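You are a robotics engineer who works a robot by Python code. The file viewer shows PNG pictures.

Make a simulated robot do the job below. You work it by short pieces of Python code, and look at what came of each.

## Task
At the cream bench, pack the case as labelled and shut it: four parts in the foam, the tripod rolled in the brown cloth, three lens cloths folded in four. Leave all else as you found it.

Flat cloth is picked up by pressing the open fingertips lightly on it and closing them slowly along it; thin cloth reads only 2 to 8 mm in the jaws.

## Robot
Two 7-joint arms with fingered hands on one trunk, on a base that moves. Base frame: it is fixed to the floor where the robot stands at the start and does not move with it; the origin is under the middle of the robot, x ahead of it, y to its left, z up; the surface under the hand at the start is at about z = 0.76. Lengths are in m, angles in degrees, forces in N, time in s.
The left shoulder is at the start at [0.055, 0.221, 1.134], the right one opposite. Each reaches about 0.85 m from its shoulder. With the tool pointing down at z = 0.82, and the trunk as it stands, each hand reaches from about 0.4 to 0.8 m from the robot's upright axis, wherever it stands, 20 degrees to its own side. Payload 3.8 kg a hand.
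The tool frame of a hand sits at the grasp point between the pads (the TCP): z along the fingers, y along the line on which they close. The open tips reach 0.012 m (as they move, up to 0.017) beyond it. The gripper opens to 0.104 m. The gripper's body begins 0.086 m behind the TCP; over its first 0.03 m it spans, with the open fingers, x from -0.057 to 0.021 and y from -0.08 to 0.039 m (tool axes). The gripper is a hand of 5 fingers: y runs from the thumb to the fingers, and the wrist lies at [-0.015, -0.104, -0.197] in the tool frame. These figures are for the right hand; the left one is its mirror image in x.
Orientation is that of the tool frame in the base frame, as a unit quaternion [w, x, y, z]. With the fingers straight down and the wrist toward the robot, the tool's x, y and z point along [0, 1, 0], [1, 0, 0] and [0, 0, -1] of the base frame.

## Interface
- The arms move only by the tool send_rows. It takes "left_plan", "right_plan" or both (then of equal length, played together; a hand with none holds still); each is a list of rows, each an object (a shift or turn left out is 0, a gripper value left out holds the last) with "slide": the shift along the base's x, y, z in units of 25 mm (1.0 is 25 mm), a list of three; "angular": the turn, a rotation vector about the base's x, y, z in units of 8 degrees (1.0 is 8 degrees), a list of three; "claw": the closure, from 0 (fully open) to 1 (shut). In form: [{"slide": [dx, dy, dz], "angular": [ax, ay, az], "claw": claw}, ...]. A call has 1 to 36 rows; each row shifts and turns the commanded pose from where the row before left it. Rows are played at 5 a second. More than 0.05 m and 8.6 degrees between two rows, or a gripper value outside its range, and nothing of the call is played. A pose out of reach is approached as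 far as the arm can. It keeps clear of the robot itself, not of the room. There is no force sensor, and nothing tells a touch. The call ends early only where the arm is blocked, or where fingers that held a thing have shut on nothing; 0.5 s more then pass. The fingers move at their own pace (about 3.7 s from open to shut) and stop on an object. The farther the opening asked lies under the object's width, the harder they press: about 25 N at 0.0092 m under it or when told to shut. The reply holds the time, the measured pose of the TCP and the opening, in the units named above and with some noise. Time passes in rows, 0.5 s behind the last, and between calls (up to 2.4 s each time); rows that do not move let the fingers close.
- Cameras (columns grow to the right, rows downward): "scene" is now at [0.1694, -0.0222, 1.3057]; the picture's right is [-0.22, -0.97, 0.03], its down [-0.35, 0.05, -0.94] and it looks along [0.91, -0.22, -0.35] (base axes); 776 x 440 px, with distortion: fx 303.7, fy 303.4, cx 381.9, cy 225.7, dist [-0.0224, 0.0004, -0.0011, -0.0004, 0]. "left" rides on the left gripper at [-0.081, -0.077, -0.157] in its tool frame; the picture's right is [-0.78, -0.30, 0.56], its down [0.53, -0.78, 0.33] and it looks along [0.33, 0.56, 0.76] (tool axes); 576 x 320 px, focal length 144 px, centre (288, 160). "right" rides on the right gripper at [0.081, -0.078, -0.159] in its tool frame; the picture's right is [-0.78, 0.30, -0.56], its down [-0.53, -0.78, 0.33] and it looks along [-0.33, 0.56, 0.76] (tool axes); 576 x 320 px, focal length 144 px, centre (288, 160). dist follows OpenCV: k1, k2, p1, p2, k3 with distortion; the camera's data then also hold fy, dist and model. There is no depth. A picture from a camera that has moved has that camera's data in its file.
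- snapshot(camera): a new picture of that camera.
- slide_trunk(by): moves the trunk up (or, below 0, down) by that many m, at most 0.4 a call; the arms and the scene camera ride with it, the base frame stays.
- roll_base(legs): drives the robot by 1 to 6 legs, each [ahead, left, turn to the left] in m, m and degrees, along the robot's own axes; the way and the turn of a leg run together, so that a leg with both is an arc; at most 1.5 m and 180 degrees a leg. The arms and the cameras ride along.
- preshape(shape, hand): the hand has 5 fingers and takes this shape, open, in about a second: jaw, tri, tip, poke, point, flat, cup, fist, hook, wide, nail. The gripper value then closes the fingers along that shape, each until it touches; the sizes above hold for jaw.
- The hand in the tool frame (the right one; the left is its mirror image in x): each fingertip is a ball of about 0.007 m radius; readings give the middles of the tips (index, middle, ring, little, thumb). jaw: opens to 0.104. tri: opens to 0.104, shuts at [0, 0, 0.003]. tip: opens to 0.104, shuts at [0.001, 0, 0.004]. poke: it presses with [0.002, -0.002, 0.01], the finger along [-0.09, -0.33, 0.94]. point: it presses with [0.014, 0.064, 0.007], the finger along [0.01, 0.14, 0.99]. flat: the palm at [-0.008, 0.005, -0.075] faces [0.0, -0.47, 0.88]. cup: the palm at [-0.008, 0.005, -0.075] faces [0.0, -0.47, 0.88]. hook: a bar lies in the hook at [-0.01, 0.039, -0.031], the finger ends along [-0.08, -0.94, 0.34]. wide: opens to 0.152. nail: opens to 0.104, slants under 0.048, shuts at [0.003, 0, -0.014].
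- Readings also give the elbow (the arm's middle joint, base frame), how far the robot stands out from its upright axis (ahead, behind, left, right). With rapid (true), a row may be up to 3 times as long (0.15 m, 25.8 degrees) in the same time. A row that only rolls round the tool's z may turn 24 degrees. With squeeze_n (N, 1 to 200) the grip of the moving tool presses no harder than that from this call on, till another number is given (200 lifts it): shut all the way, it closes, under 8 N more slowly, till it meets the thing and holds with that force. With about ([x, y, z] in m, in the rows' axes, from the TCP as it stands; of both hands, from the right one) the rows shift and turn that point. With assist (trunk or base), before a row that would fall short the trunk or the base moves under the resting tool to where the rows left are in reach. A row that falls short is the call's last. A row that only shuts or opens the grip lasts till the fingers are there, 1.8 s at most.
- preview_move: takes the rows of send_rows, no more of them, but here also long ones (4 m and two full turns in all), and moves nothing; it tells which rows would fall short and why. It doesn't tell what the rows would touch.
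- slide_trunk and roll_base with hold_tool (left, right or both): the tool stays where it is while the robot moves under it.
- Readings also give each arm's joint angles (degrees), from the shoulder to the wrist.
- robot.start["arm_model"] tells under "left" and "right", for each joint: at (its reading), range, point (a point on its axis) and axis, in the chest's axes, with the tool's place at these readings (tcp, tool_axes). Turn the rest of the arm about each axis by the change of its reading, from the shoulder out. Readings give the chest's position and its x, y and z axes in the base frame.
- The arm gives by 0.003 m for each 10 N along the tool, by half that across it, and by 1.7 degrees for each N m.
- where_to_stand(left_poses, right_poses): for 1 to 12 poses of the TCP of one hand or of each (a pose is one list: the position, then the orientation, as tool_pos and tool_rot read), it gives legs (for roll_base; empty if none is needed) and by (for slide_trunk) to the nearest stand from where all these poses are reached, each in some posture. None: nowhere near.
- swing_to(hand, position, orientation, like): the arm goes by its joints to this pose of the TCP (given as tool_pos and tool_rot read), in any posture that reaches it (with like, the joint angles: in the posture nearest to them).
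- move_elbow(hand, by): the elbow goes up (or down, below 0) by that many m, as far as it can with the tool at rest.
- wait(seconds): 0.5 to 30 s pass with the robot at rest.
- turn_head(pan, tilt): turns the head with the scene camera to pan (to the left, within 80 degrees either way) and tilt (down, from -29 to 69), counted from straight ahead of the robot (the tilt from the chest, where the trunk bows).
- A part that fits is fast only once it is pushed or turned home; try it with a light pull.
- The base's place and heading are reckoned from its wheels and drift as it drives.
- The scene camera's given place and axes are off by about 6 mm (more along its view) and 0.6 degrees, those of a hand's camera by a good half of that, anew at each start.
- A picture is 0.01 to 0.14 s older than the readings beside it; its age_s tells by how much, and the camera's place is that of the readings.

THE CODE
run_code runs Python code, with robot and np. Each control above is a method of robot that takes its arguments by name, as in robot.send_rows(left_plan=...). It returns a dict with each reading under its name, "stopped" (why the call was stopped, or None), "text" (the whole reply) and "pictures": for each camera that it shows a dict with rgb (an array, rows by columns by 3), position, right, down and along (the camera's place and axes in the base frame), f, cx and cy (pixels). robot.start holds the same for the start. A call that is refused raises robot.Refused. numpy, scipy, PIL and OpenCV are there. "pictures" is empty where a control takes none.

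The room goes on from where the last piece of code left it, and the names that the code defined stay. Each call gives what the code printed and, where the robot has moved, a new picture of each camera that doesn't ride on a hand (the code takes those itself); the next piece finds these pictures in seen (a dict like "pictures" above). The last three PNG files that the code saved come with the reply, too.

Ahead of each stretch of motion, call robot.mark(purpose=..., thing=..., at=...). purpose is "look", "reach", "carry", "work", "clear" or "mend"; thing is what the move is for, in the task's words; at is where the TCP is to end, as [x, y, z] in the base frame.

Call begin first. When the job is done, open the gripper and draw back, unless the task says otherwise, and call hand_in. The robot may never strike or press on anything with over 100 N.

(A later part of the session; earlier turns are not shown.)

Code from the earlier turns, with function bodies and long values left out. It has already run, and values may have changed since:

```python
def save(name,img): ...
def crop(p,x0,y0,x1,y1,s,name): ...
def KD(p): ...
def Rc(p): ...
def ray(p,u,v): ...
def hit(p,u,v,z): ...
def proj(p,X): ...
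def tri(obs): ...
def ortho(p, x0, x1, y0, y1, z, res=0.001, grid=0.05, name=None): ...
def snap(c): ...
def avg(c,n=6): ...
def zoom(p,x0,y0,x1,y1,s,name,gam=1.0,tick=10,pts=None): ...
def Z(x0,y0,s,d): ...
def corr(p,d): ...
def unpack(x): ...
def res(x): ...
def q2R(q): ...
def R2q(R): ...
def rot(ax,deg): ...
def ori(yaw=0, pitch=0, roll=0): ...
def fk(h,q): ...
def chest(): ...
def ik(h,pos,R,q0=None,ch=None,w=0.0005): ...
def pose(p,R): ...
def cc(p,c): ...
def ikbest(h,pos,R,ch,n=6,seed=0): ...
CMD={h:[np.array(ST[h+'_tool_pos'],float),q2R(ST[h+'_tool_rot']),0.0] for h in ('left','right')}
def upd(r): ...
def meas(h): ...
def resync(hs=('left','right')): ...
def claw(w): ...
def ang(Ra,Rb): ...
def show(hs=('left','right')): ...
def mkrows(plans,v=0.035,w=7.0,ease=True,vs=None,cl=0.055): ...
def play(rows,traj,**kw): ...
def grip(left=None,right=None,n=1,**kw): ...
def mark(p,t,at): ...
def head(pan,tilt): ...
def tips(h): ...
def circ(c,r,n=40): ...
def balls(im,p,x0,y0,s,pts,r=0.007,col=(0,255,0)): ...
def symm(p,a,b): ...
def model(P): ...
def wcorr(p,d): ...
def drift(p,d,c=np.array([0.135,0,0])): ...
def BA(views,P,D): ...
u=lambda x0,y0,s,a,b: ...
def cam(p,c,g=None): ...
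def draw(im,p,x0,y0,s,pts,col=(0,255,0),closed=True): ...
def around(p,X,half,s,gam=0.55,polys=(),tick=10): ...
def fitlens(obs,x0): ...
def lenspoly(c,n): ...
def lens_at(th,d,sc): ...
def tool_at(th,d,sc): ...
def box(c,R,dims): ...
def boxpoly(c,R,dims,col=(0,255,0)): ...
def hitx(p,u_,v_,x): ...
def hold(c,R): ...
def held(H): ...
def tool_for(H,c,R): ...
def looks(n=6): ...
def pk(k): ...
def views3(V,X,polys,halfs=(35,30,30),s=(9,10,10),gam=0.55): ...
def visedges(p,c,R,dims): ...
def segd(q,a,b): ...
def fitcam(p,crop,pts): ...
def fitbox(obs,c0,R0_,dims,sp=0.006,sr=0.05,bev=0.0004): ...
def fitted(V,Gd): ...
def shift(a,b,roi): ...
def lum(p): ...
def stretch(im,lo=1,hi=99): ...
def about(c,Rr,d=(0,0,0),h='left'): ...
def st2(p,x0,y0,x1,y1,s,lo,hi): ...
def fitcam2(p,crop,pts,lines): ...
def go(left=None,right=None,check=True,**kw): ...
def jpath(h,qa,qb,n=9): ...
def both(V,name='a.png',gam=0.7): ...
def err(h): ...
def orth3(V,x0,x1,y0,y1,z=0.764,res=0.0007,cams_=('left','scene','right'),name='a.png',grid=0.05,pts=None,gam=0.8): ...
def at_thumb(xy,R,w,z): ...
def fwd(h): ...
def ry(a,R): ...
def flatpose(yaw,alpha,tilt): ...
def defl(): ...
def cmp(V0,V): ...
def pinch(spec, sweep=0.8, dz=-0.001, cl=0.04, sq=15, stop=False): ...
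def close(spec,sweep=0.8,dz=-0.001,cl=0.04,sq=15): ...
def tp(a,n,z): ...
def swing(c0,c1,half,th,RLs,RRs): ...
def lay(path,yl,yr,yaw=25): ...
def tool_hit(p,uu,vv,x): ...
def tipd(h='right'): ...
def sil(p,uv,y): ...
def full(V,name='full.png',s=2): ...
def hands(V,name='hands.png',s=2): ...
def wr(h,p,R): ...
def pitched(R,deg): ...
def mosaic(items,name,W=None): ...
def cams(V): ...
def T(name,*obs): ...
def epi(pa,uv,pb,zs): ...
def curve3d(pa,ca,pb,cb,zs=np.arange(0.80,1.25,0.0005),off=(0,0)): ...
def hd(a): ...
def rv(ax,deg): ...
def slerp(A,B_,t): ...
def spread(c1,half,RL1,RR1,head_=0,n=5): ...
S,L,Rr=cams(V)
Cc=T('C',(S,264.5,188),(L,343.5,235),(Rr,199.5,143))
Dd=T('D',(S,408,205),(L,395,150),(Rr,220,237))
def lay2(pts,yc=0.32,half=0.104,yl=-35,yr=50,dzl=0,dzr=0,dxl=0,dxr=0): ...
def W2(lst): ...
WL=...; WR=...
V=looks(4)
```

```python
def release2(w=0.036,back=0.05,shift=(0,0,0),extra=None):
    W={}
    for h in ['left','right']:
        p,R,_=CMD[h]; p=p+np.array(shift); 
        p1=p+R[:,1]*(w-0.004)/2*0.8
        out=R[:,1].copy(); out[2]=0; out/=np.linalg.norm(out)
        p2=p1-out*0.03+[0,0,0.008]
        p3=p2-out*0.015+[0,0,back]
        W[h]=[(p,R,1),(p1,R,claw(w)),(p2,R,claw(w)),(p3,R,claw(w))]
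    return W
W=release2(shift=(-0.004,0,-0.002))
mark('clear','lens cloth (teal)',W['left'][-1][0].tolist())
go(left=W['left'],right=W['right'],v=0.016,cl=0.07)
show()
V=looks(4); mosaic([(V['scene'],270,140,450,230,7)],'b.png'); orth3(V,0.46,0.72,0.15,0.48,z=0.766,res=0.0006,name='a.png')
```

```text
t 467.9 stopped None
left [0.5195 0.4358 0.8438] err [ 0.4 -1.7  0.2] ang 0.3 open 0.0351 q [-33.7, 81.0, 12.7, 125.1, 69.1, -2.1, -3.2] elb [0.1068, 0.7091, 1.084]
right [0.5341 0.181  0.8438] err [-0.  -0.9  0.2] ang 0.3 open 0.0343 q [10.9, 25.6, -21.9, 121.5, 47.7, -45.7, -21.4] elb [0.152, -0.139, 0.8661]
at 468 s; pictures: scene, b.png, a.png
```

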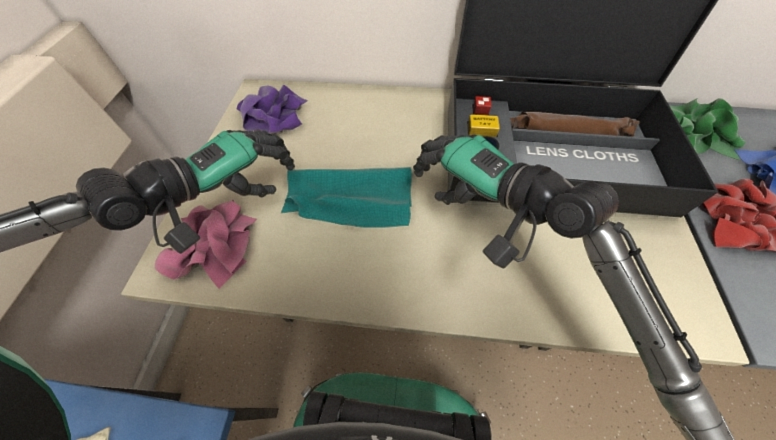

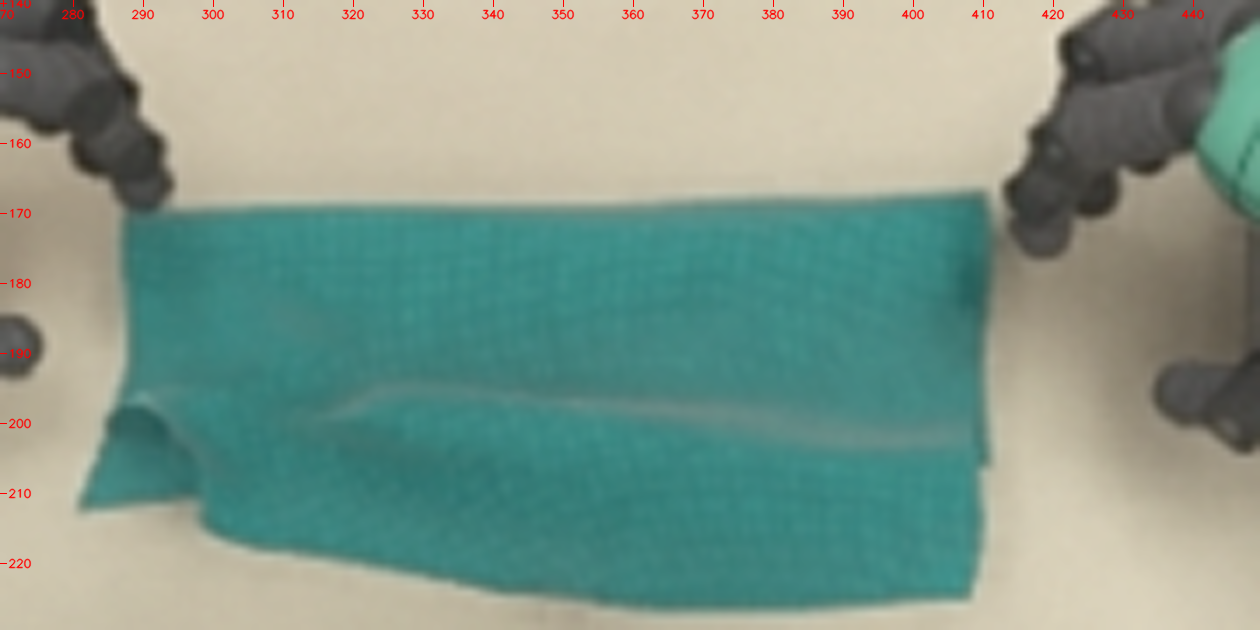

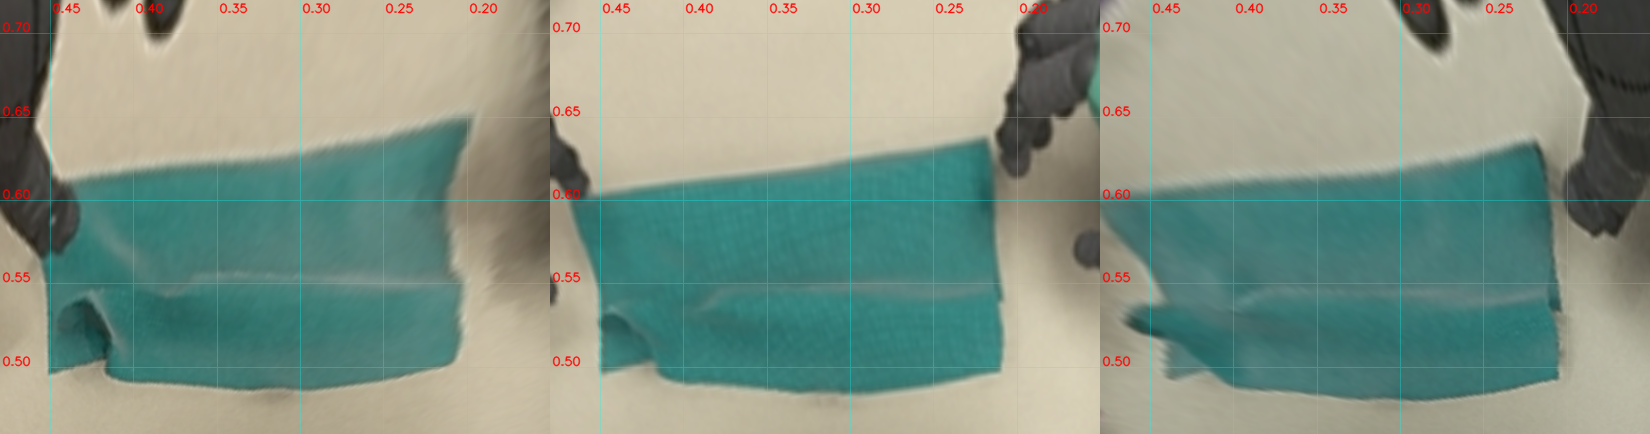

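```python
R=ori(12,2); w=0.029
p=at_thumb((0.505,0.220),R,w,0.7675)
mark('mend','lens cloth (teal)',p.tolist())
go(right=[(p+[0,-0.005,0.05],ori(20,8),claw(w)),(p+[0,0,0.022],R,claw(w))],v=0.02,w=8)
show(['right']); print(tips('right').round(4))
V=looks(5); S,L,Rr=cams(V)
mosaic([(V['right'],215,130,335,250,7),(V['scene'],340,150,450,240,6)],'b.png')
```

```text
t 469.9 stopped None
right [0.5257 0.2239 0.7906] err [-0.3 -0.6  1.1] ang 0.5 open 0.0304 q [25.3, 8.1, -43.6, 111.8, -4.4, -85.0, 33.9] elb [0.218, -0.0428, 0.8589]
[[0.5458 0.2338 0.7873]
 [0.5498 0.2177 0.7877]
 [0.5531 0.2021 0.7913]
 [0.5577 0.1867 0.8046]
 [0.5032 0.2189 0.7868]]
at 470 s; pictures: scene, b.png
```

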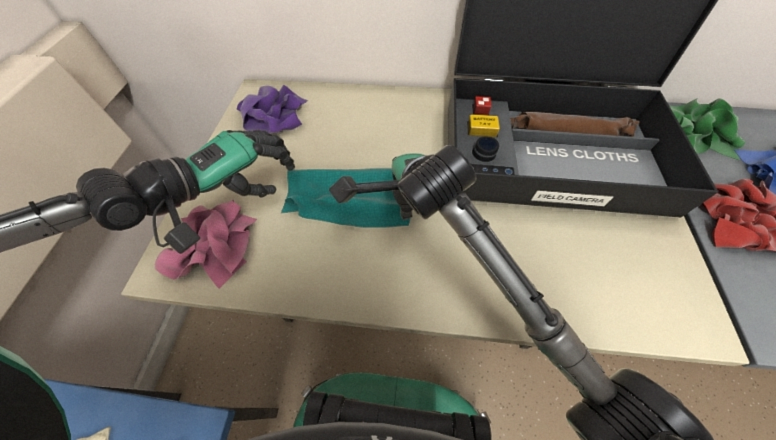

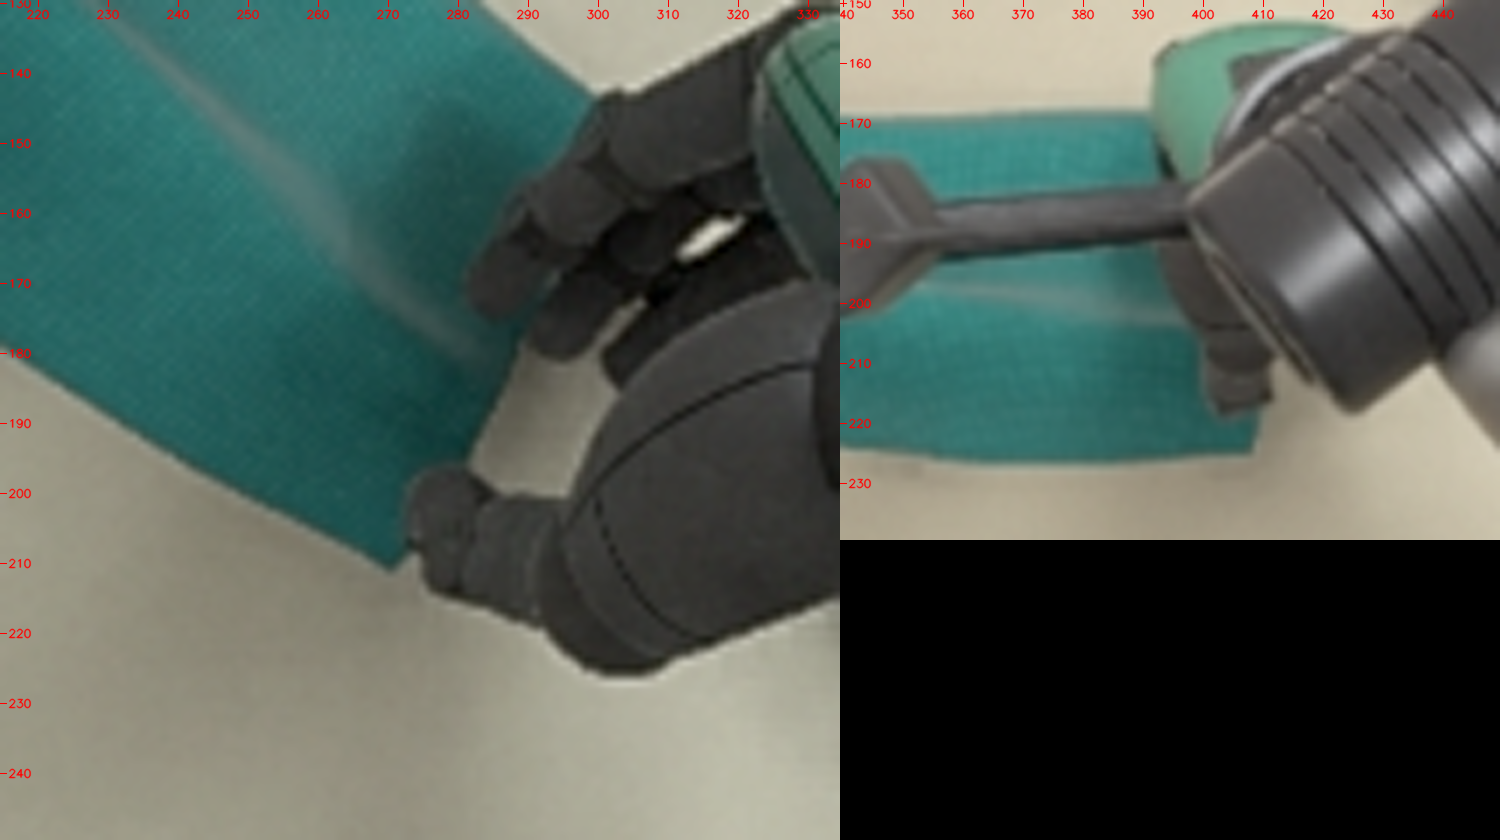

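```python
for uv in [(270.3,211.3),(288,182),(250,200.5),(215,179),(280,180),(262,162)]:
    print(uv,hit(Rr,*uv,0.7625).round(4))
```

```text
(270.3, 211.3) [0.4963 0.2121 0.7625]
(288, 182) [0.5515 0.2112 0.7625]
(250, 200.5) [0.4902 0.2438 0.7625]
(215, 179) [0.4835 0.2935 0.7625]
(280, 180) [0.544  0.2244 0.7625]
(262, 162) [0.546  0.2639 0.7625]
at 470 s; pictures: none, as the robot has not moved
```

```python
p=at_thumb((0.502,0.2225),R,w,0.768)
pinch({'right':(p,R,w)},sweep=0.85)
V=looks(3); S,L,Rr=cams(V)
mosaic([(V['right'],215,130,335,250,7),(V['left'],300,60,440,200,5)],'b.png')
```

```text
press {'right': [-0.2, -0.4, 3.1]}
t 473.0 stopped None
right [0.5352 0.229  0.7696] err [ 0.1 -0.5  2.6] ang 0.3 open 0.0055 q [30.3, 12.2, -48.9, 107.5, -0.4, -81.3, 40.5] elb [0.2391, -0.0623, 0.869]
at 473 s; pictures: scene, b.png
```

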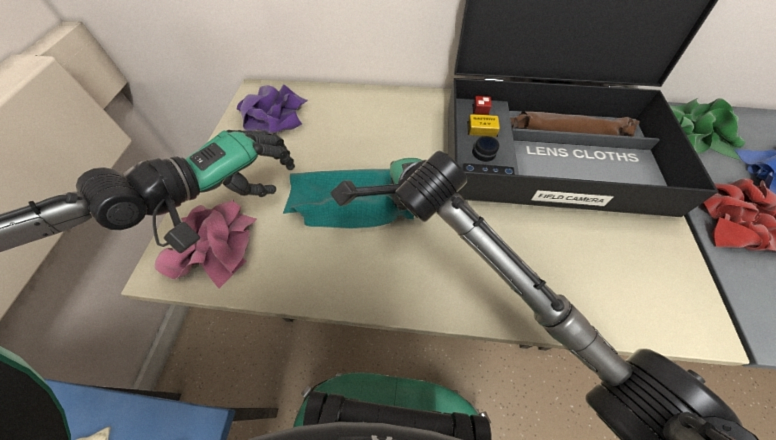

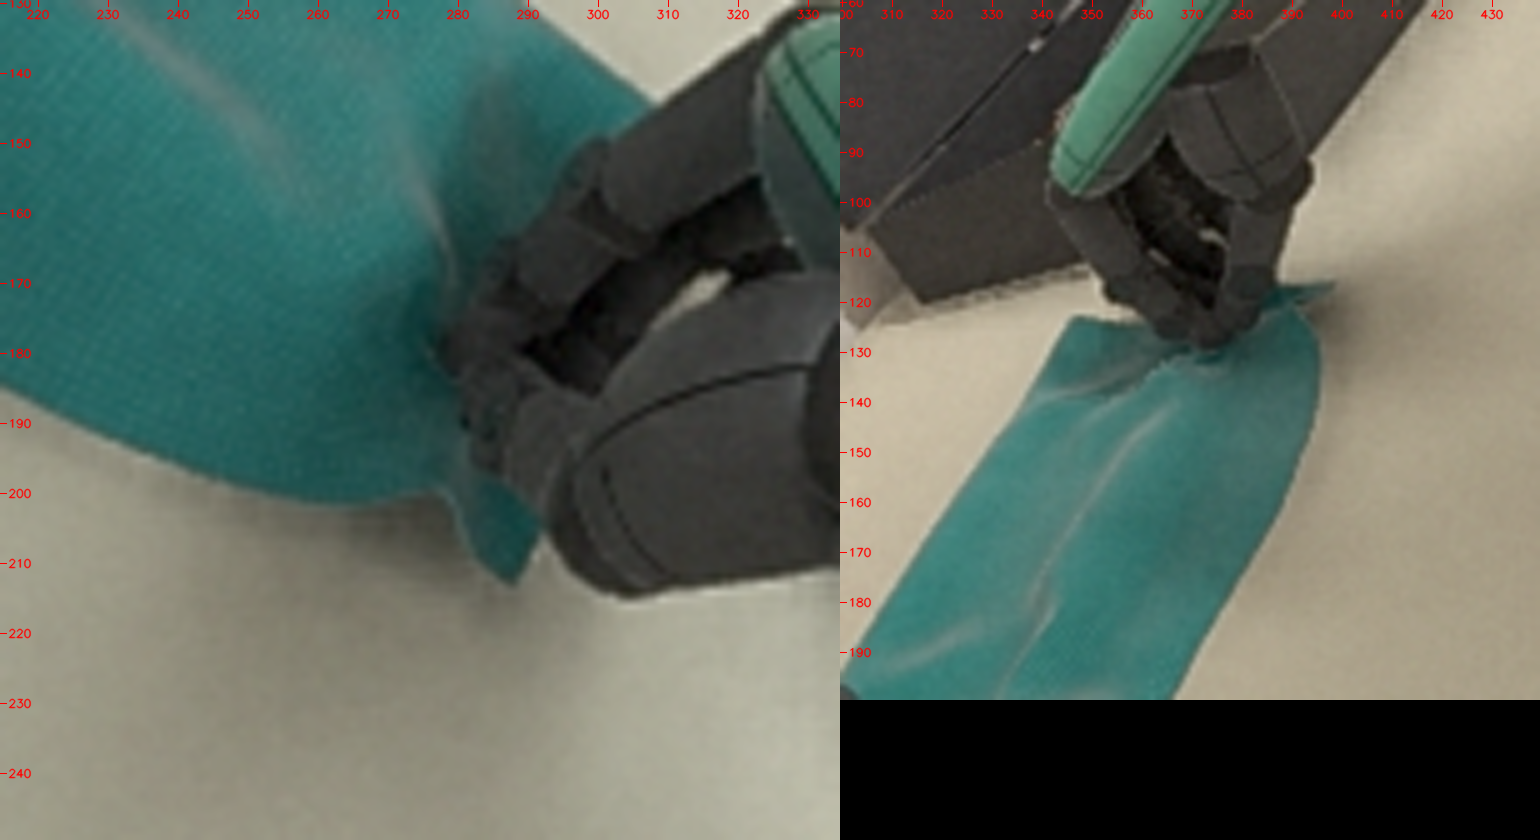

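```python
p0=CMD['right'][0].copy()
go(right=[(p0+[0.005,0.003,0.03],ori(13,4),1),(p0+[0.02,0.01,0.08],ori(16,8),1)],v=0.018)
show(['right'])
V=looks(3); S,L,Rr=cams(V)
mosaic([(V['right'],195,130,335,280,5),(V['left'],280,30,460,220,4)],'b.png')
```

```text
!! stopped in row 6 (right hand): the held thing left the tool; the commanded pose is now the measured one []
t 474.5 stopped stopped in row 6 (right hand): the held thing left the tool; the commanded pose is now the measured one
right [0.5527 0.2383 0.8411] err [0. 0. 0.] ang 0.0 open 0.0 q [38.4, 13.2, -49.8, 112.2, 4.0, -84.9, 39.7] elb [0.274, -0.0669, 0.89]
at 475 s; pictures: scene, b.png
```

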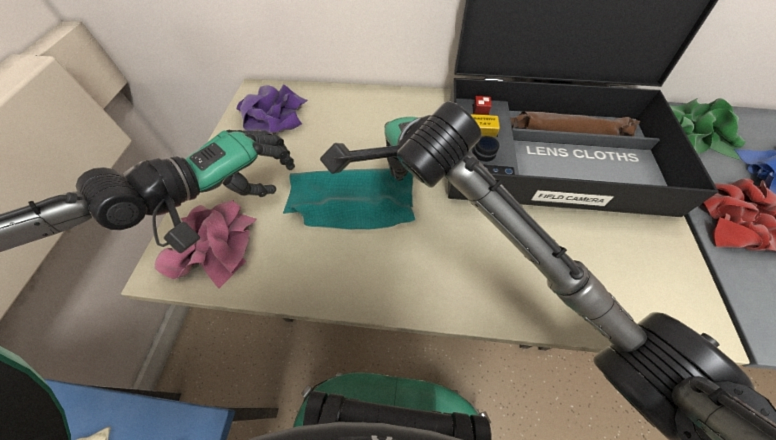

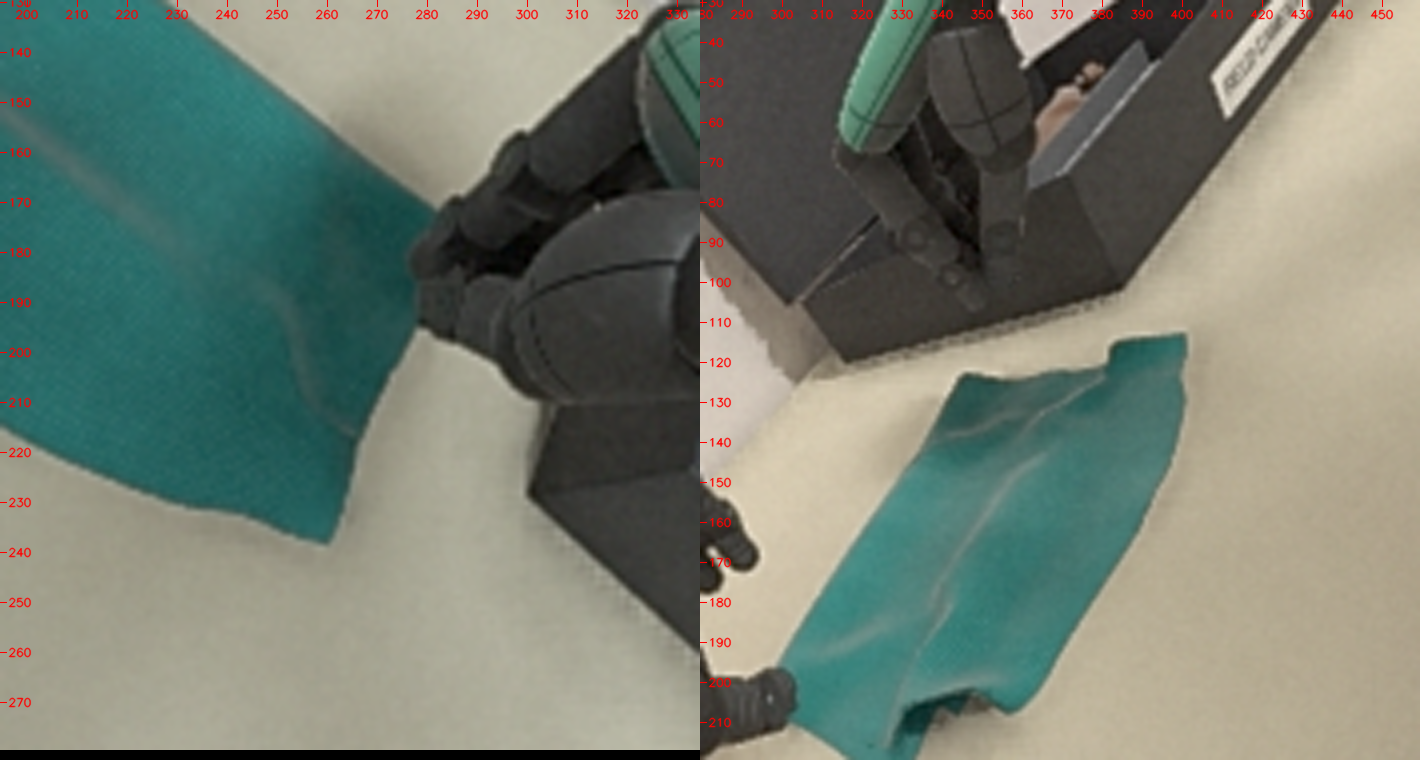

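```python
S,L,Rr=cams(V)
for uv in [(260,238.5),(240,232),(215,224),(195,215),(266,216),(278,194)]:
    print(uv,hit(Rr,*uv,0.7625).round(4))
orth3(V,0.46,0.66,0.16,0.48,z=0.764,res=0.0006,name='a.png')
```

```text
(260, 238.5) [0.5072 0.1989 0.7625]
(240, 232) [0.4963 0.2305 0.7625]
(215, 224) [0.4842 0.265  0.7625]
(195, 215) [0.4777 0.2918 0.7625]
(266, 216) [0.5396 0.21   0.7625]
(278, 194) [0.5874 0.2131 0.7625]
at 475 s; pictures: a.png
```

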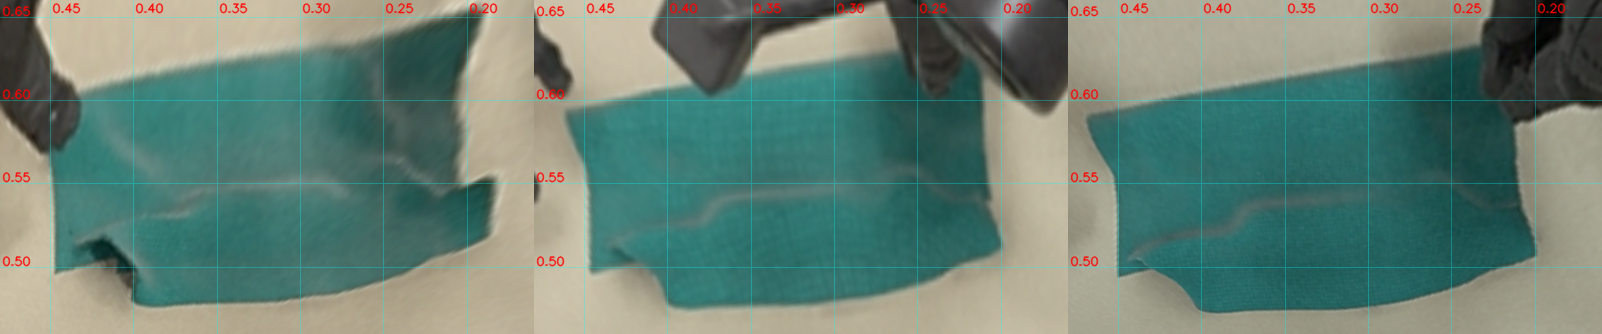

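```python
R=ori(90,2); w=0.044
p=at_thumb((0.514,0.214),R,w,0.7675)
go(right=[(p+[0.01,0,0.05],ori(70,4),claw(w)),(p+[0,0,0.015],R,claw(w))],v=0.02,w=8,cl=0.08)
print(tips('right').round(4))
pinch({'right':(p,R,w)},sweep=0.6)
V=looks(3); S,L,Rr=cams(V)
mosaic([(V['right'],215,130,335,250,7),(V['scene'],330,150,450,250,7)],'b.png')
```

```text
[[0.5077 0.2718 0.78  ]
 [0.5255 0.2725 0.7798]
 [0.5407 0.2718 0.7839]
 [0.557  0.2731 0.7953]
 [0.5139 0.2135 0.7783]]
press {'right': [0.1, 0.9, 3.1]}
t 482.7 stopped None
right [0.5145 0.2566 0.769 ] err [0.5 0.4 2.5] ang 0.4 open 0.0047 q [47.6, 19.2, -52.7, 91.2, 66.6, -70.2, -41.2] elb [0.306, -0.0963, 0.9219]
at 483 s; pictures: scene, b.png
```

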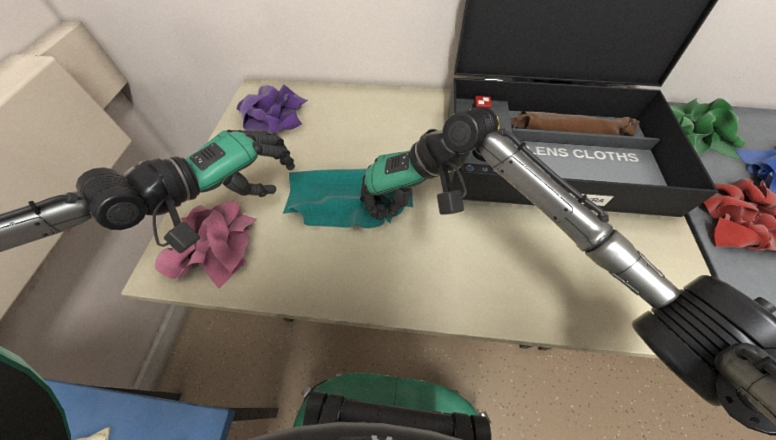

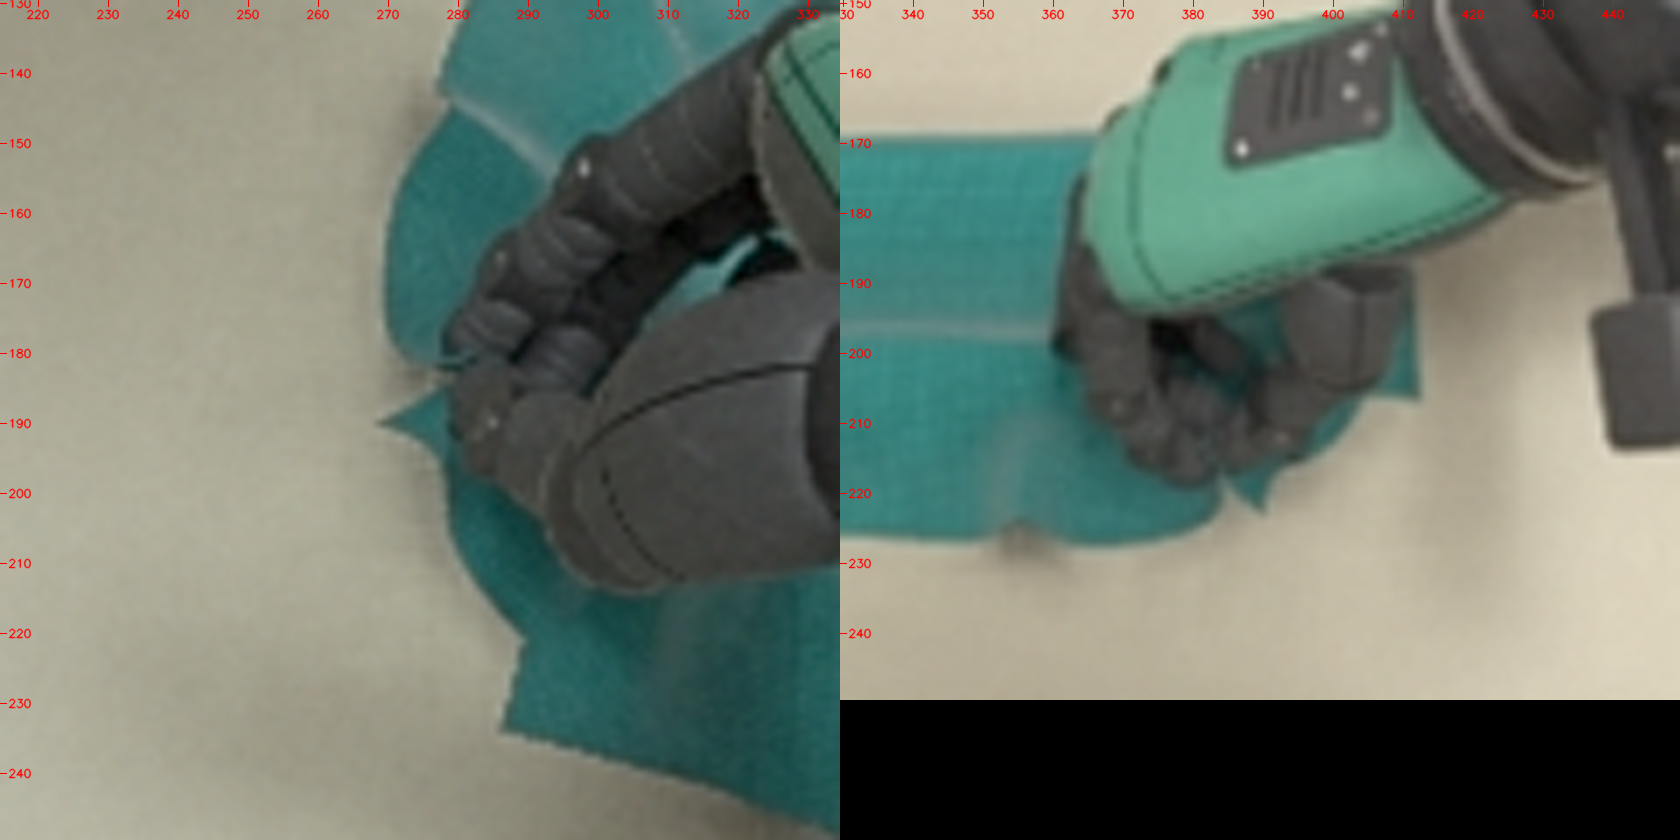

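```python
p0=CMD['right'][0].copy(); pl0=CMD['left'][0].copy()
mark('mend','lens cloth (teal)',[0.60,0.26,1.25])
go(right=[(p0+[0.003,0.0,0.04],ori(88,4),1),(np.array([0.56,0.27,0.98]),ori(68,15),1),(np.array([0.60,0.26,1.25]),ori(45,32),1)],
   left=[(pl0+[0,0.005,0.008],ori(-36,34),claw(0.038)),(np.array([0.52,0.47,0.91]),ori(-40,55),claw(0.04)),(np.array([0.52,0.44,0.98]),ori(-42,85),claw(0.04))],v=0.03,w=8)
show()
V=looks(3); full(V); hands(V)
```

```text
t 486.8 stopped None
left [0.5207 0.4385 0.9801] err [ 0.7 -1.5  0.1] ang 0.6 open 0.0386 q [-14.2, 73.7, -10.6, 112.6, 44.9, 57.6, 16.5] elb [0.1048, 0.6992, 1.042]
right [0.5995 0.2607 1.2496] err [-0.5  0.7 -0.4] ang 0.2 open 0.0047 q [87.3, 13.2, -34.1, 99.7, 53.1, -80.0, 18.8] elb [0.4022, -0.0721, 1.0989]
at 487 s; pictures: scene, full.png, hands.png
```

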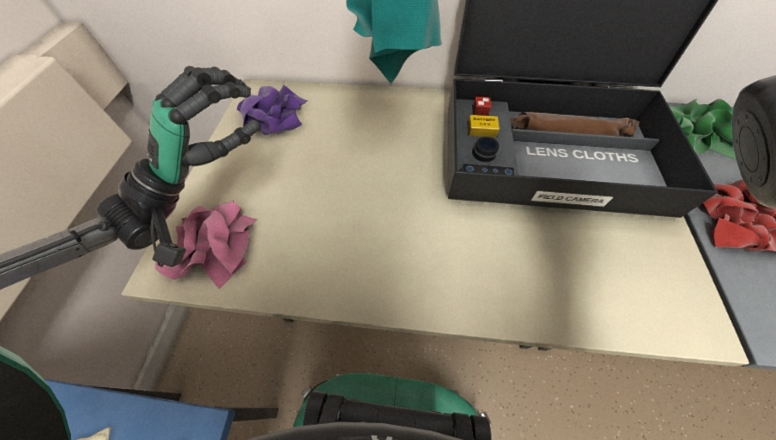

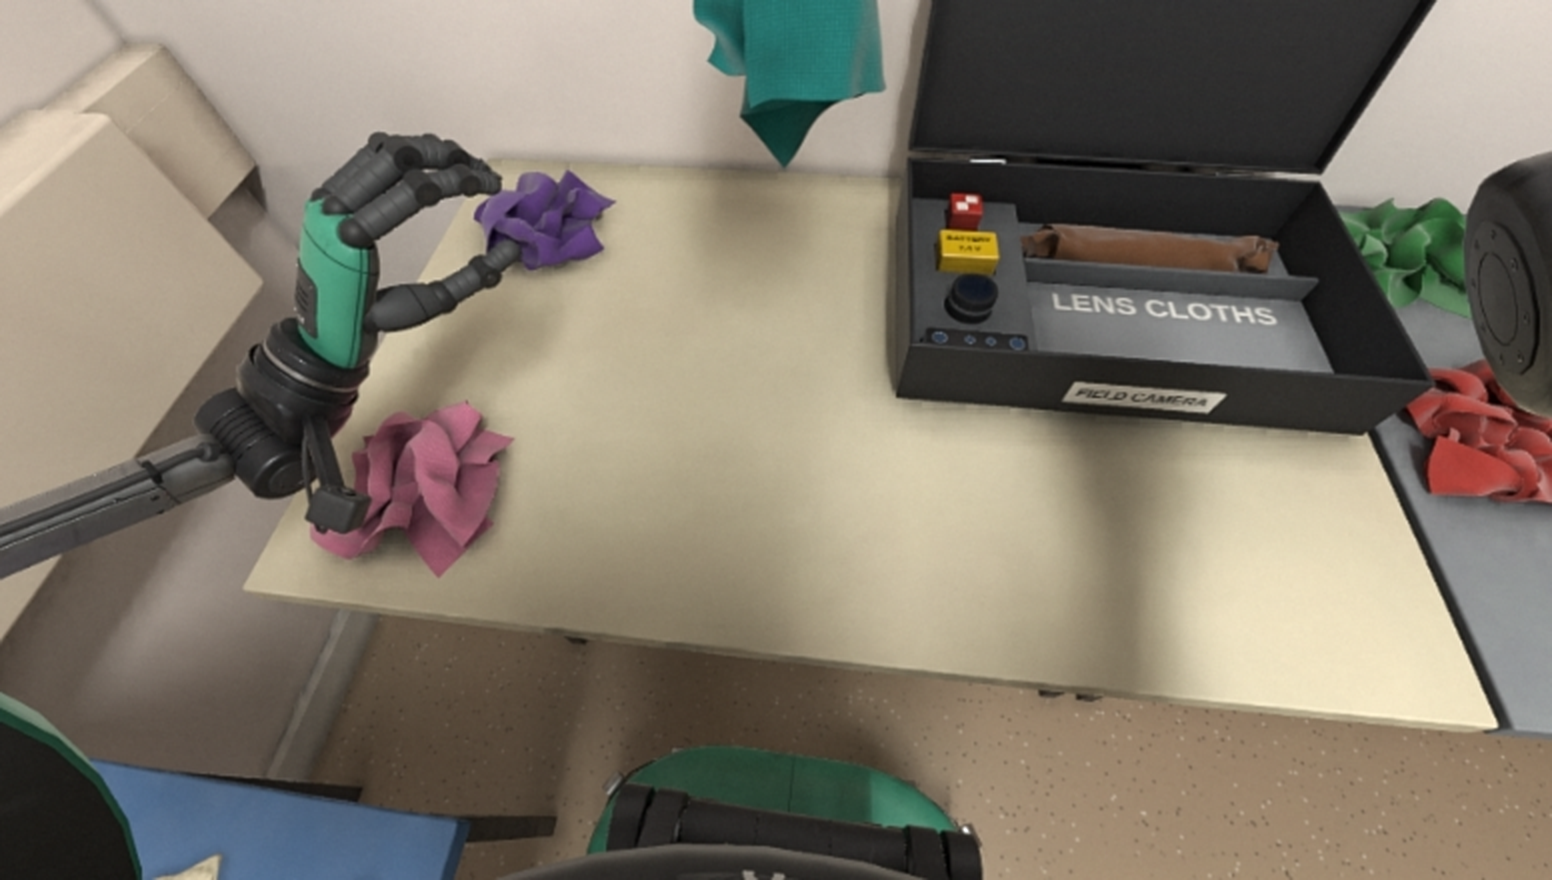

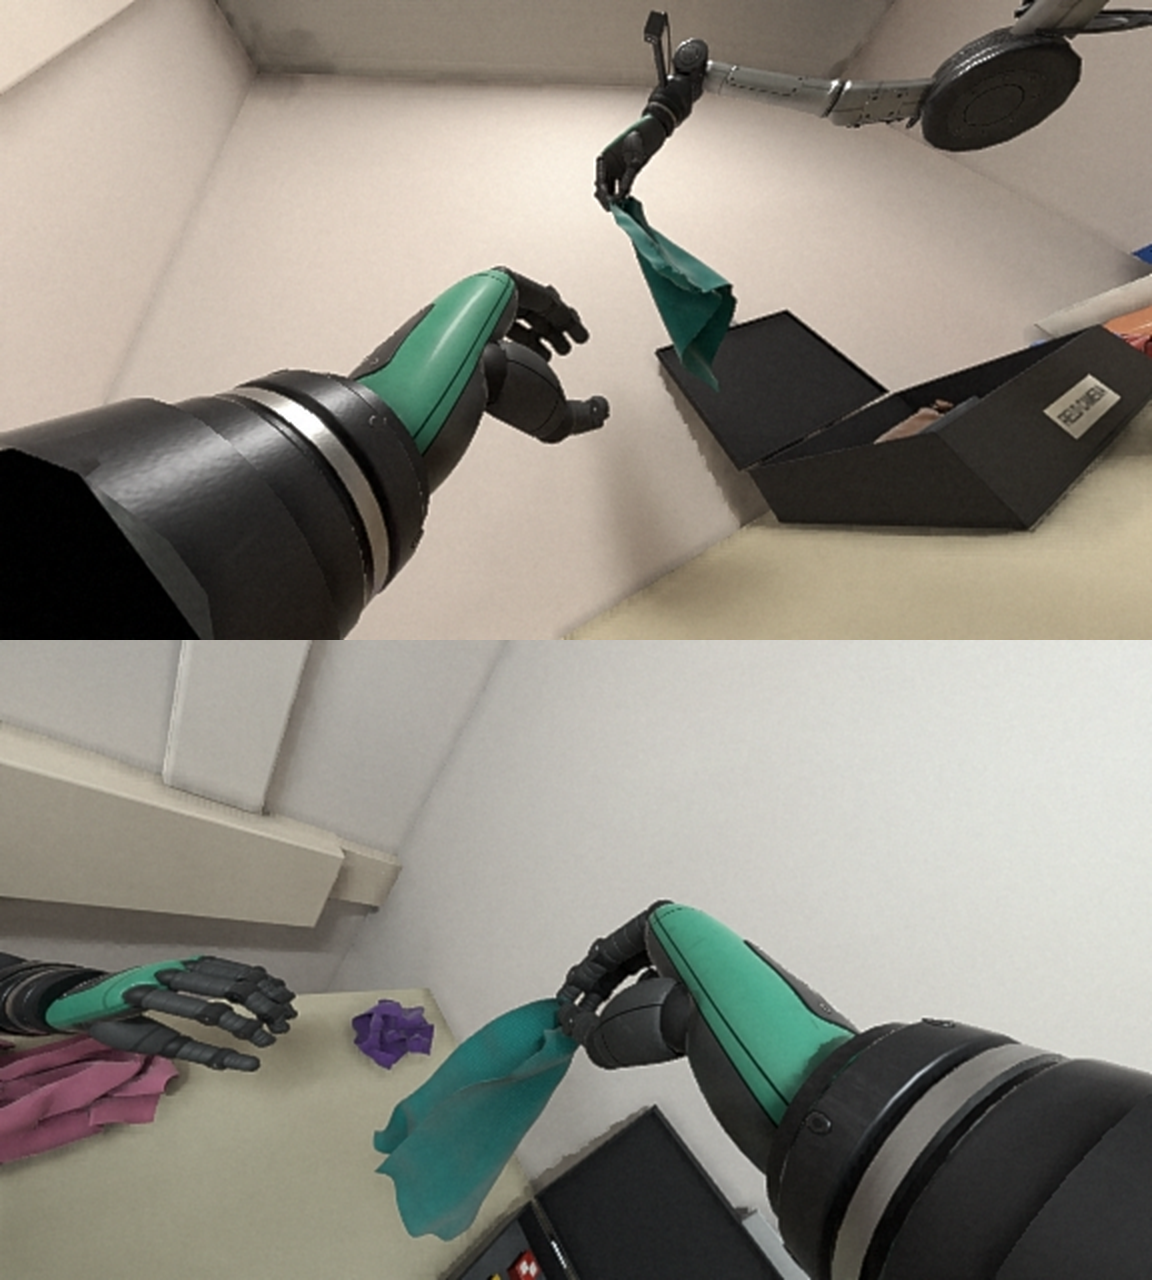

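```python
V=looks(6); S,L,Rr=cams(V)
mosaic([(V['scene'],335,0,455,95,7),(V['left'],295,90,380,205,8)],'a.png')
mosaic([(V['right'],175,165,305,310,6)],'b.png')
```

```text
at 488 s; pictures: a.png, b.png
```

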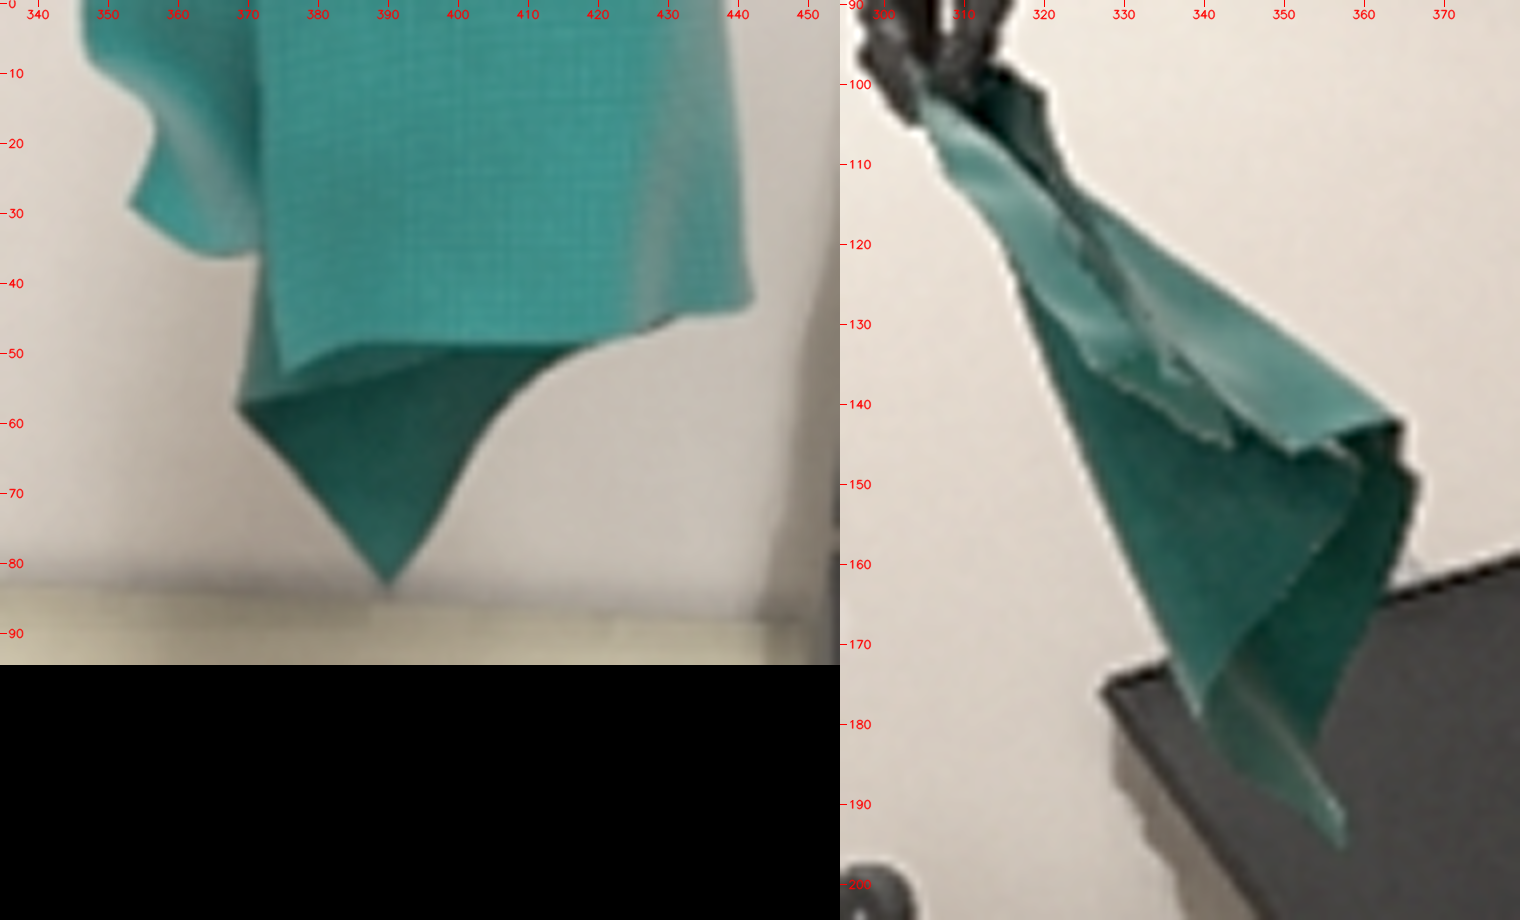

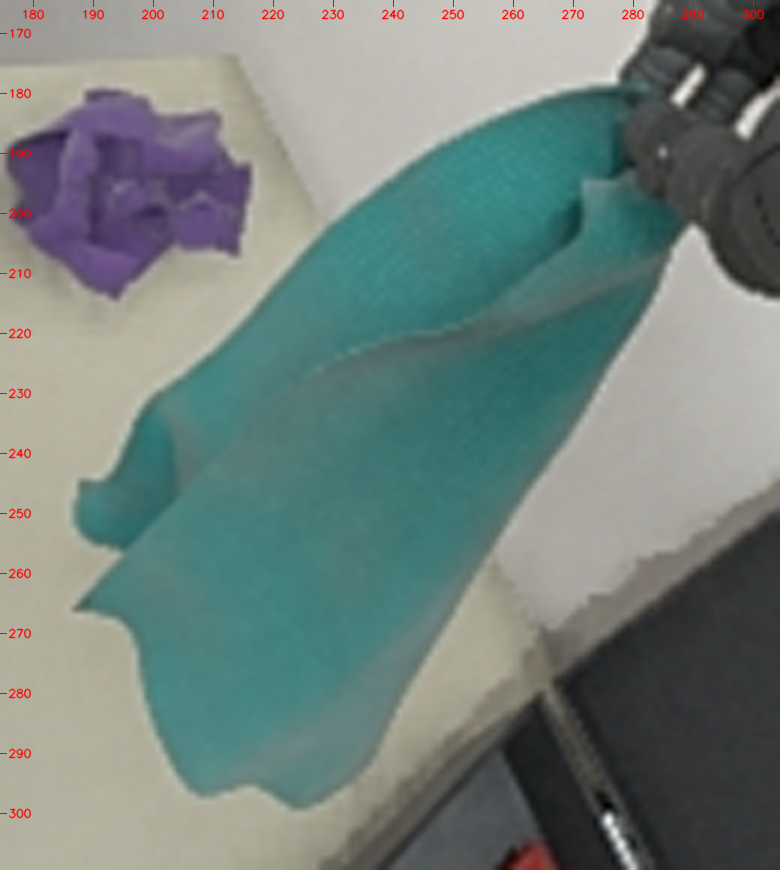

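```python
Dd=T('D',(S,375.5,53.3),(L,351,146.5),(Rr,186.5,266))
Cc=T('C',(S,390,83.5),(L,357.5,195.5))
T('A',(S,353,29),(Rr,188,244.5))
T('Cl',(S,368.5,57.5),(L,339.5,179.5))
print(curve3d(S,[(376,53),(385,48.5),(400,48.5),(415,48.5),(425,46.5)],Rr,[(186.5,266),(196,269),(198,280),(202,291),(207,297)]))
print('C right edge',curve3d(S,[(390,83.5),(397,73),(402,63),(409,54)],L,[(357.5,195.5),(354,183),(358,172),(362,163),(367,150)]))
print('C left edge',curve3d(S,[(390,83.5),(383,74.5),(376,66),(368.5,57.5)],L,[(357.5,195.5),(350,190),(344,186),(339.5,179.5)]))
print(meas('right')[0])
```

```text
D [0.5601 0.2691 1.0387] [[-0.8, 0.5], [1.0, -0.4], [1.3, -1.2]]
C [0.64   0.2616 0.9506] [[-0.8, -1.2], [1.0, 0.3]]
A [0.5569 0.2914 1.0667] [[0.1, 0.0], [-0.0, -0.1]]
Cl [0.628  0.2908 0.9963] [[-0.8, -1.0], [0.7, 0.2]]
[[0.5579 0.2671 1.041  0.0128]
 [0.5666 0.2577 1.042  0.1998]
 [0.5646 0.2399 1.044  0.0119]
 [0.5654 0.2226 1.0445 0.1735]
 [0.5681 0.2114 1.046  0.8909]]
C right edge [[0.6387 0.2603 0.9495 2.0325]
 [0.6539 0.2511 0.958  0.0066]
 [0.5976 0.2395 1.0075 0.0222]
 [0.6362 0.2331 0.9985 0.0041]]
C left edge [[0.6387 0.2603 0.9495 2.0325]
 [0.6391 0.271  0.9635 0.0359]
 [0.6371 0.281  0.9775 0.1232]
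 [0.6305 0.2902 0.9935 0.0493]]
[0.5995 0.2607 1.2496]
at 488 s; pictures: none, as the robot has not moved
```

```python
n_=hd(178); e2=hd(-92)
RG=rv(n_,-25)@ori(-8,120)
print(RG[:,2],RG[:,2]@e2)
if RG[:,2]@e2<0.2: RG=rv(n_,25)@ori(-8,120); print(RG[:,2])
dR=np.array([0,0.04,0.03])
Gp=np.array([0.567,0.252,1.053])+dR
pre=Gp+[0,0,-0.058]+0.016*n_
print(wr('left',pre,RG))
pR=CMD['right'][0]+dR; RRh=CMD['right'][1]
mark('mend','lens cloth (teal), corner',Gp.tolist())
go(right=[(pR,RRh,1),(pR,RRh,1)],left=[(pre+[-0.025,0.06,-0.015],slerp(CMD['left'][1],RG,0.6),claw(0.04)),(pre,RG,claw(0.04))],v=0.018,w=7)
show()
```

```text
[ 0.8505 -0.3232  0.4149] 0.2933520130529627
[0.4383 0.401  0.8656]
t 490.9 stopped None
left [0.5518 0.2918 1.0248] err [ 0.8 -0.8 -0.2] ang 0.4 open 0.0386 q [12.6, 33.2, -29.3, 106.4, 18.7, 54.5, -26.0] elb [0.155, 0.568, 0.8811]
right [0.6005 0.2994 1.2798] err [ 0.5 -0.6 -0.2] ang 0.2 open 0.0047 q [100.3, 13.6, -45.2, 91.4, 59.3, -73.1, 24.9] elb [0.4039, -0.0701, 1.1592]
at 491 s; pictures: scene
```

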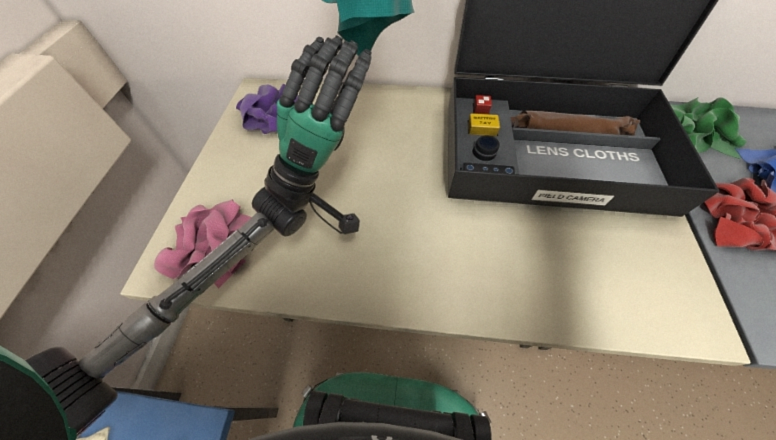

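```python
V=looks(4); S,L,Rr=cams(V)
mosaic([(V['scene'],300,0,430,100,6),(V['left'],255,110,355,230,7)],'a.png')
mosaic([(V['right'],165,185,285,310,6)],'b.png')
print(proj(S,tips('left'))); print(proj(L,tips('left'))); print(proj(Rr,tips('left')))
```

```text
[[364.3506  54.0865]
 [351.0542  46.147 ]
 [335.7429  39.5488]
 [318.039   41.1316]
 [353.4707  74.207 ]]
[[290.5948 166.6095]
 [282.3219 172.5641]
 [272.378  176.7235]
 [259.6299 178.5953]
 [299.7067 203.3002]]
[[173.6835 300.7273]
 [174.7238 287.0336]
 [172.5212 274.8906]
 [162.6017 266.8261]
 [180.4431 283.508 ]]
at 491 s; pictures: a.png, b.png
```

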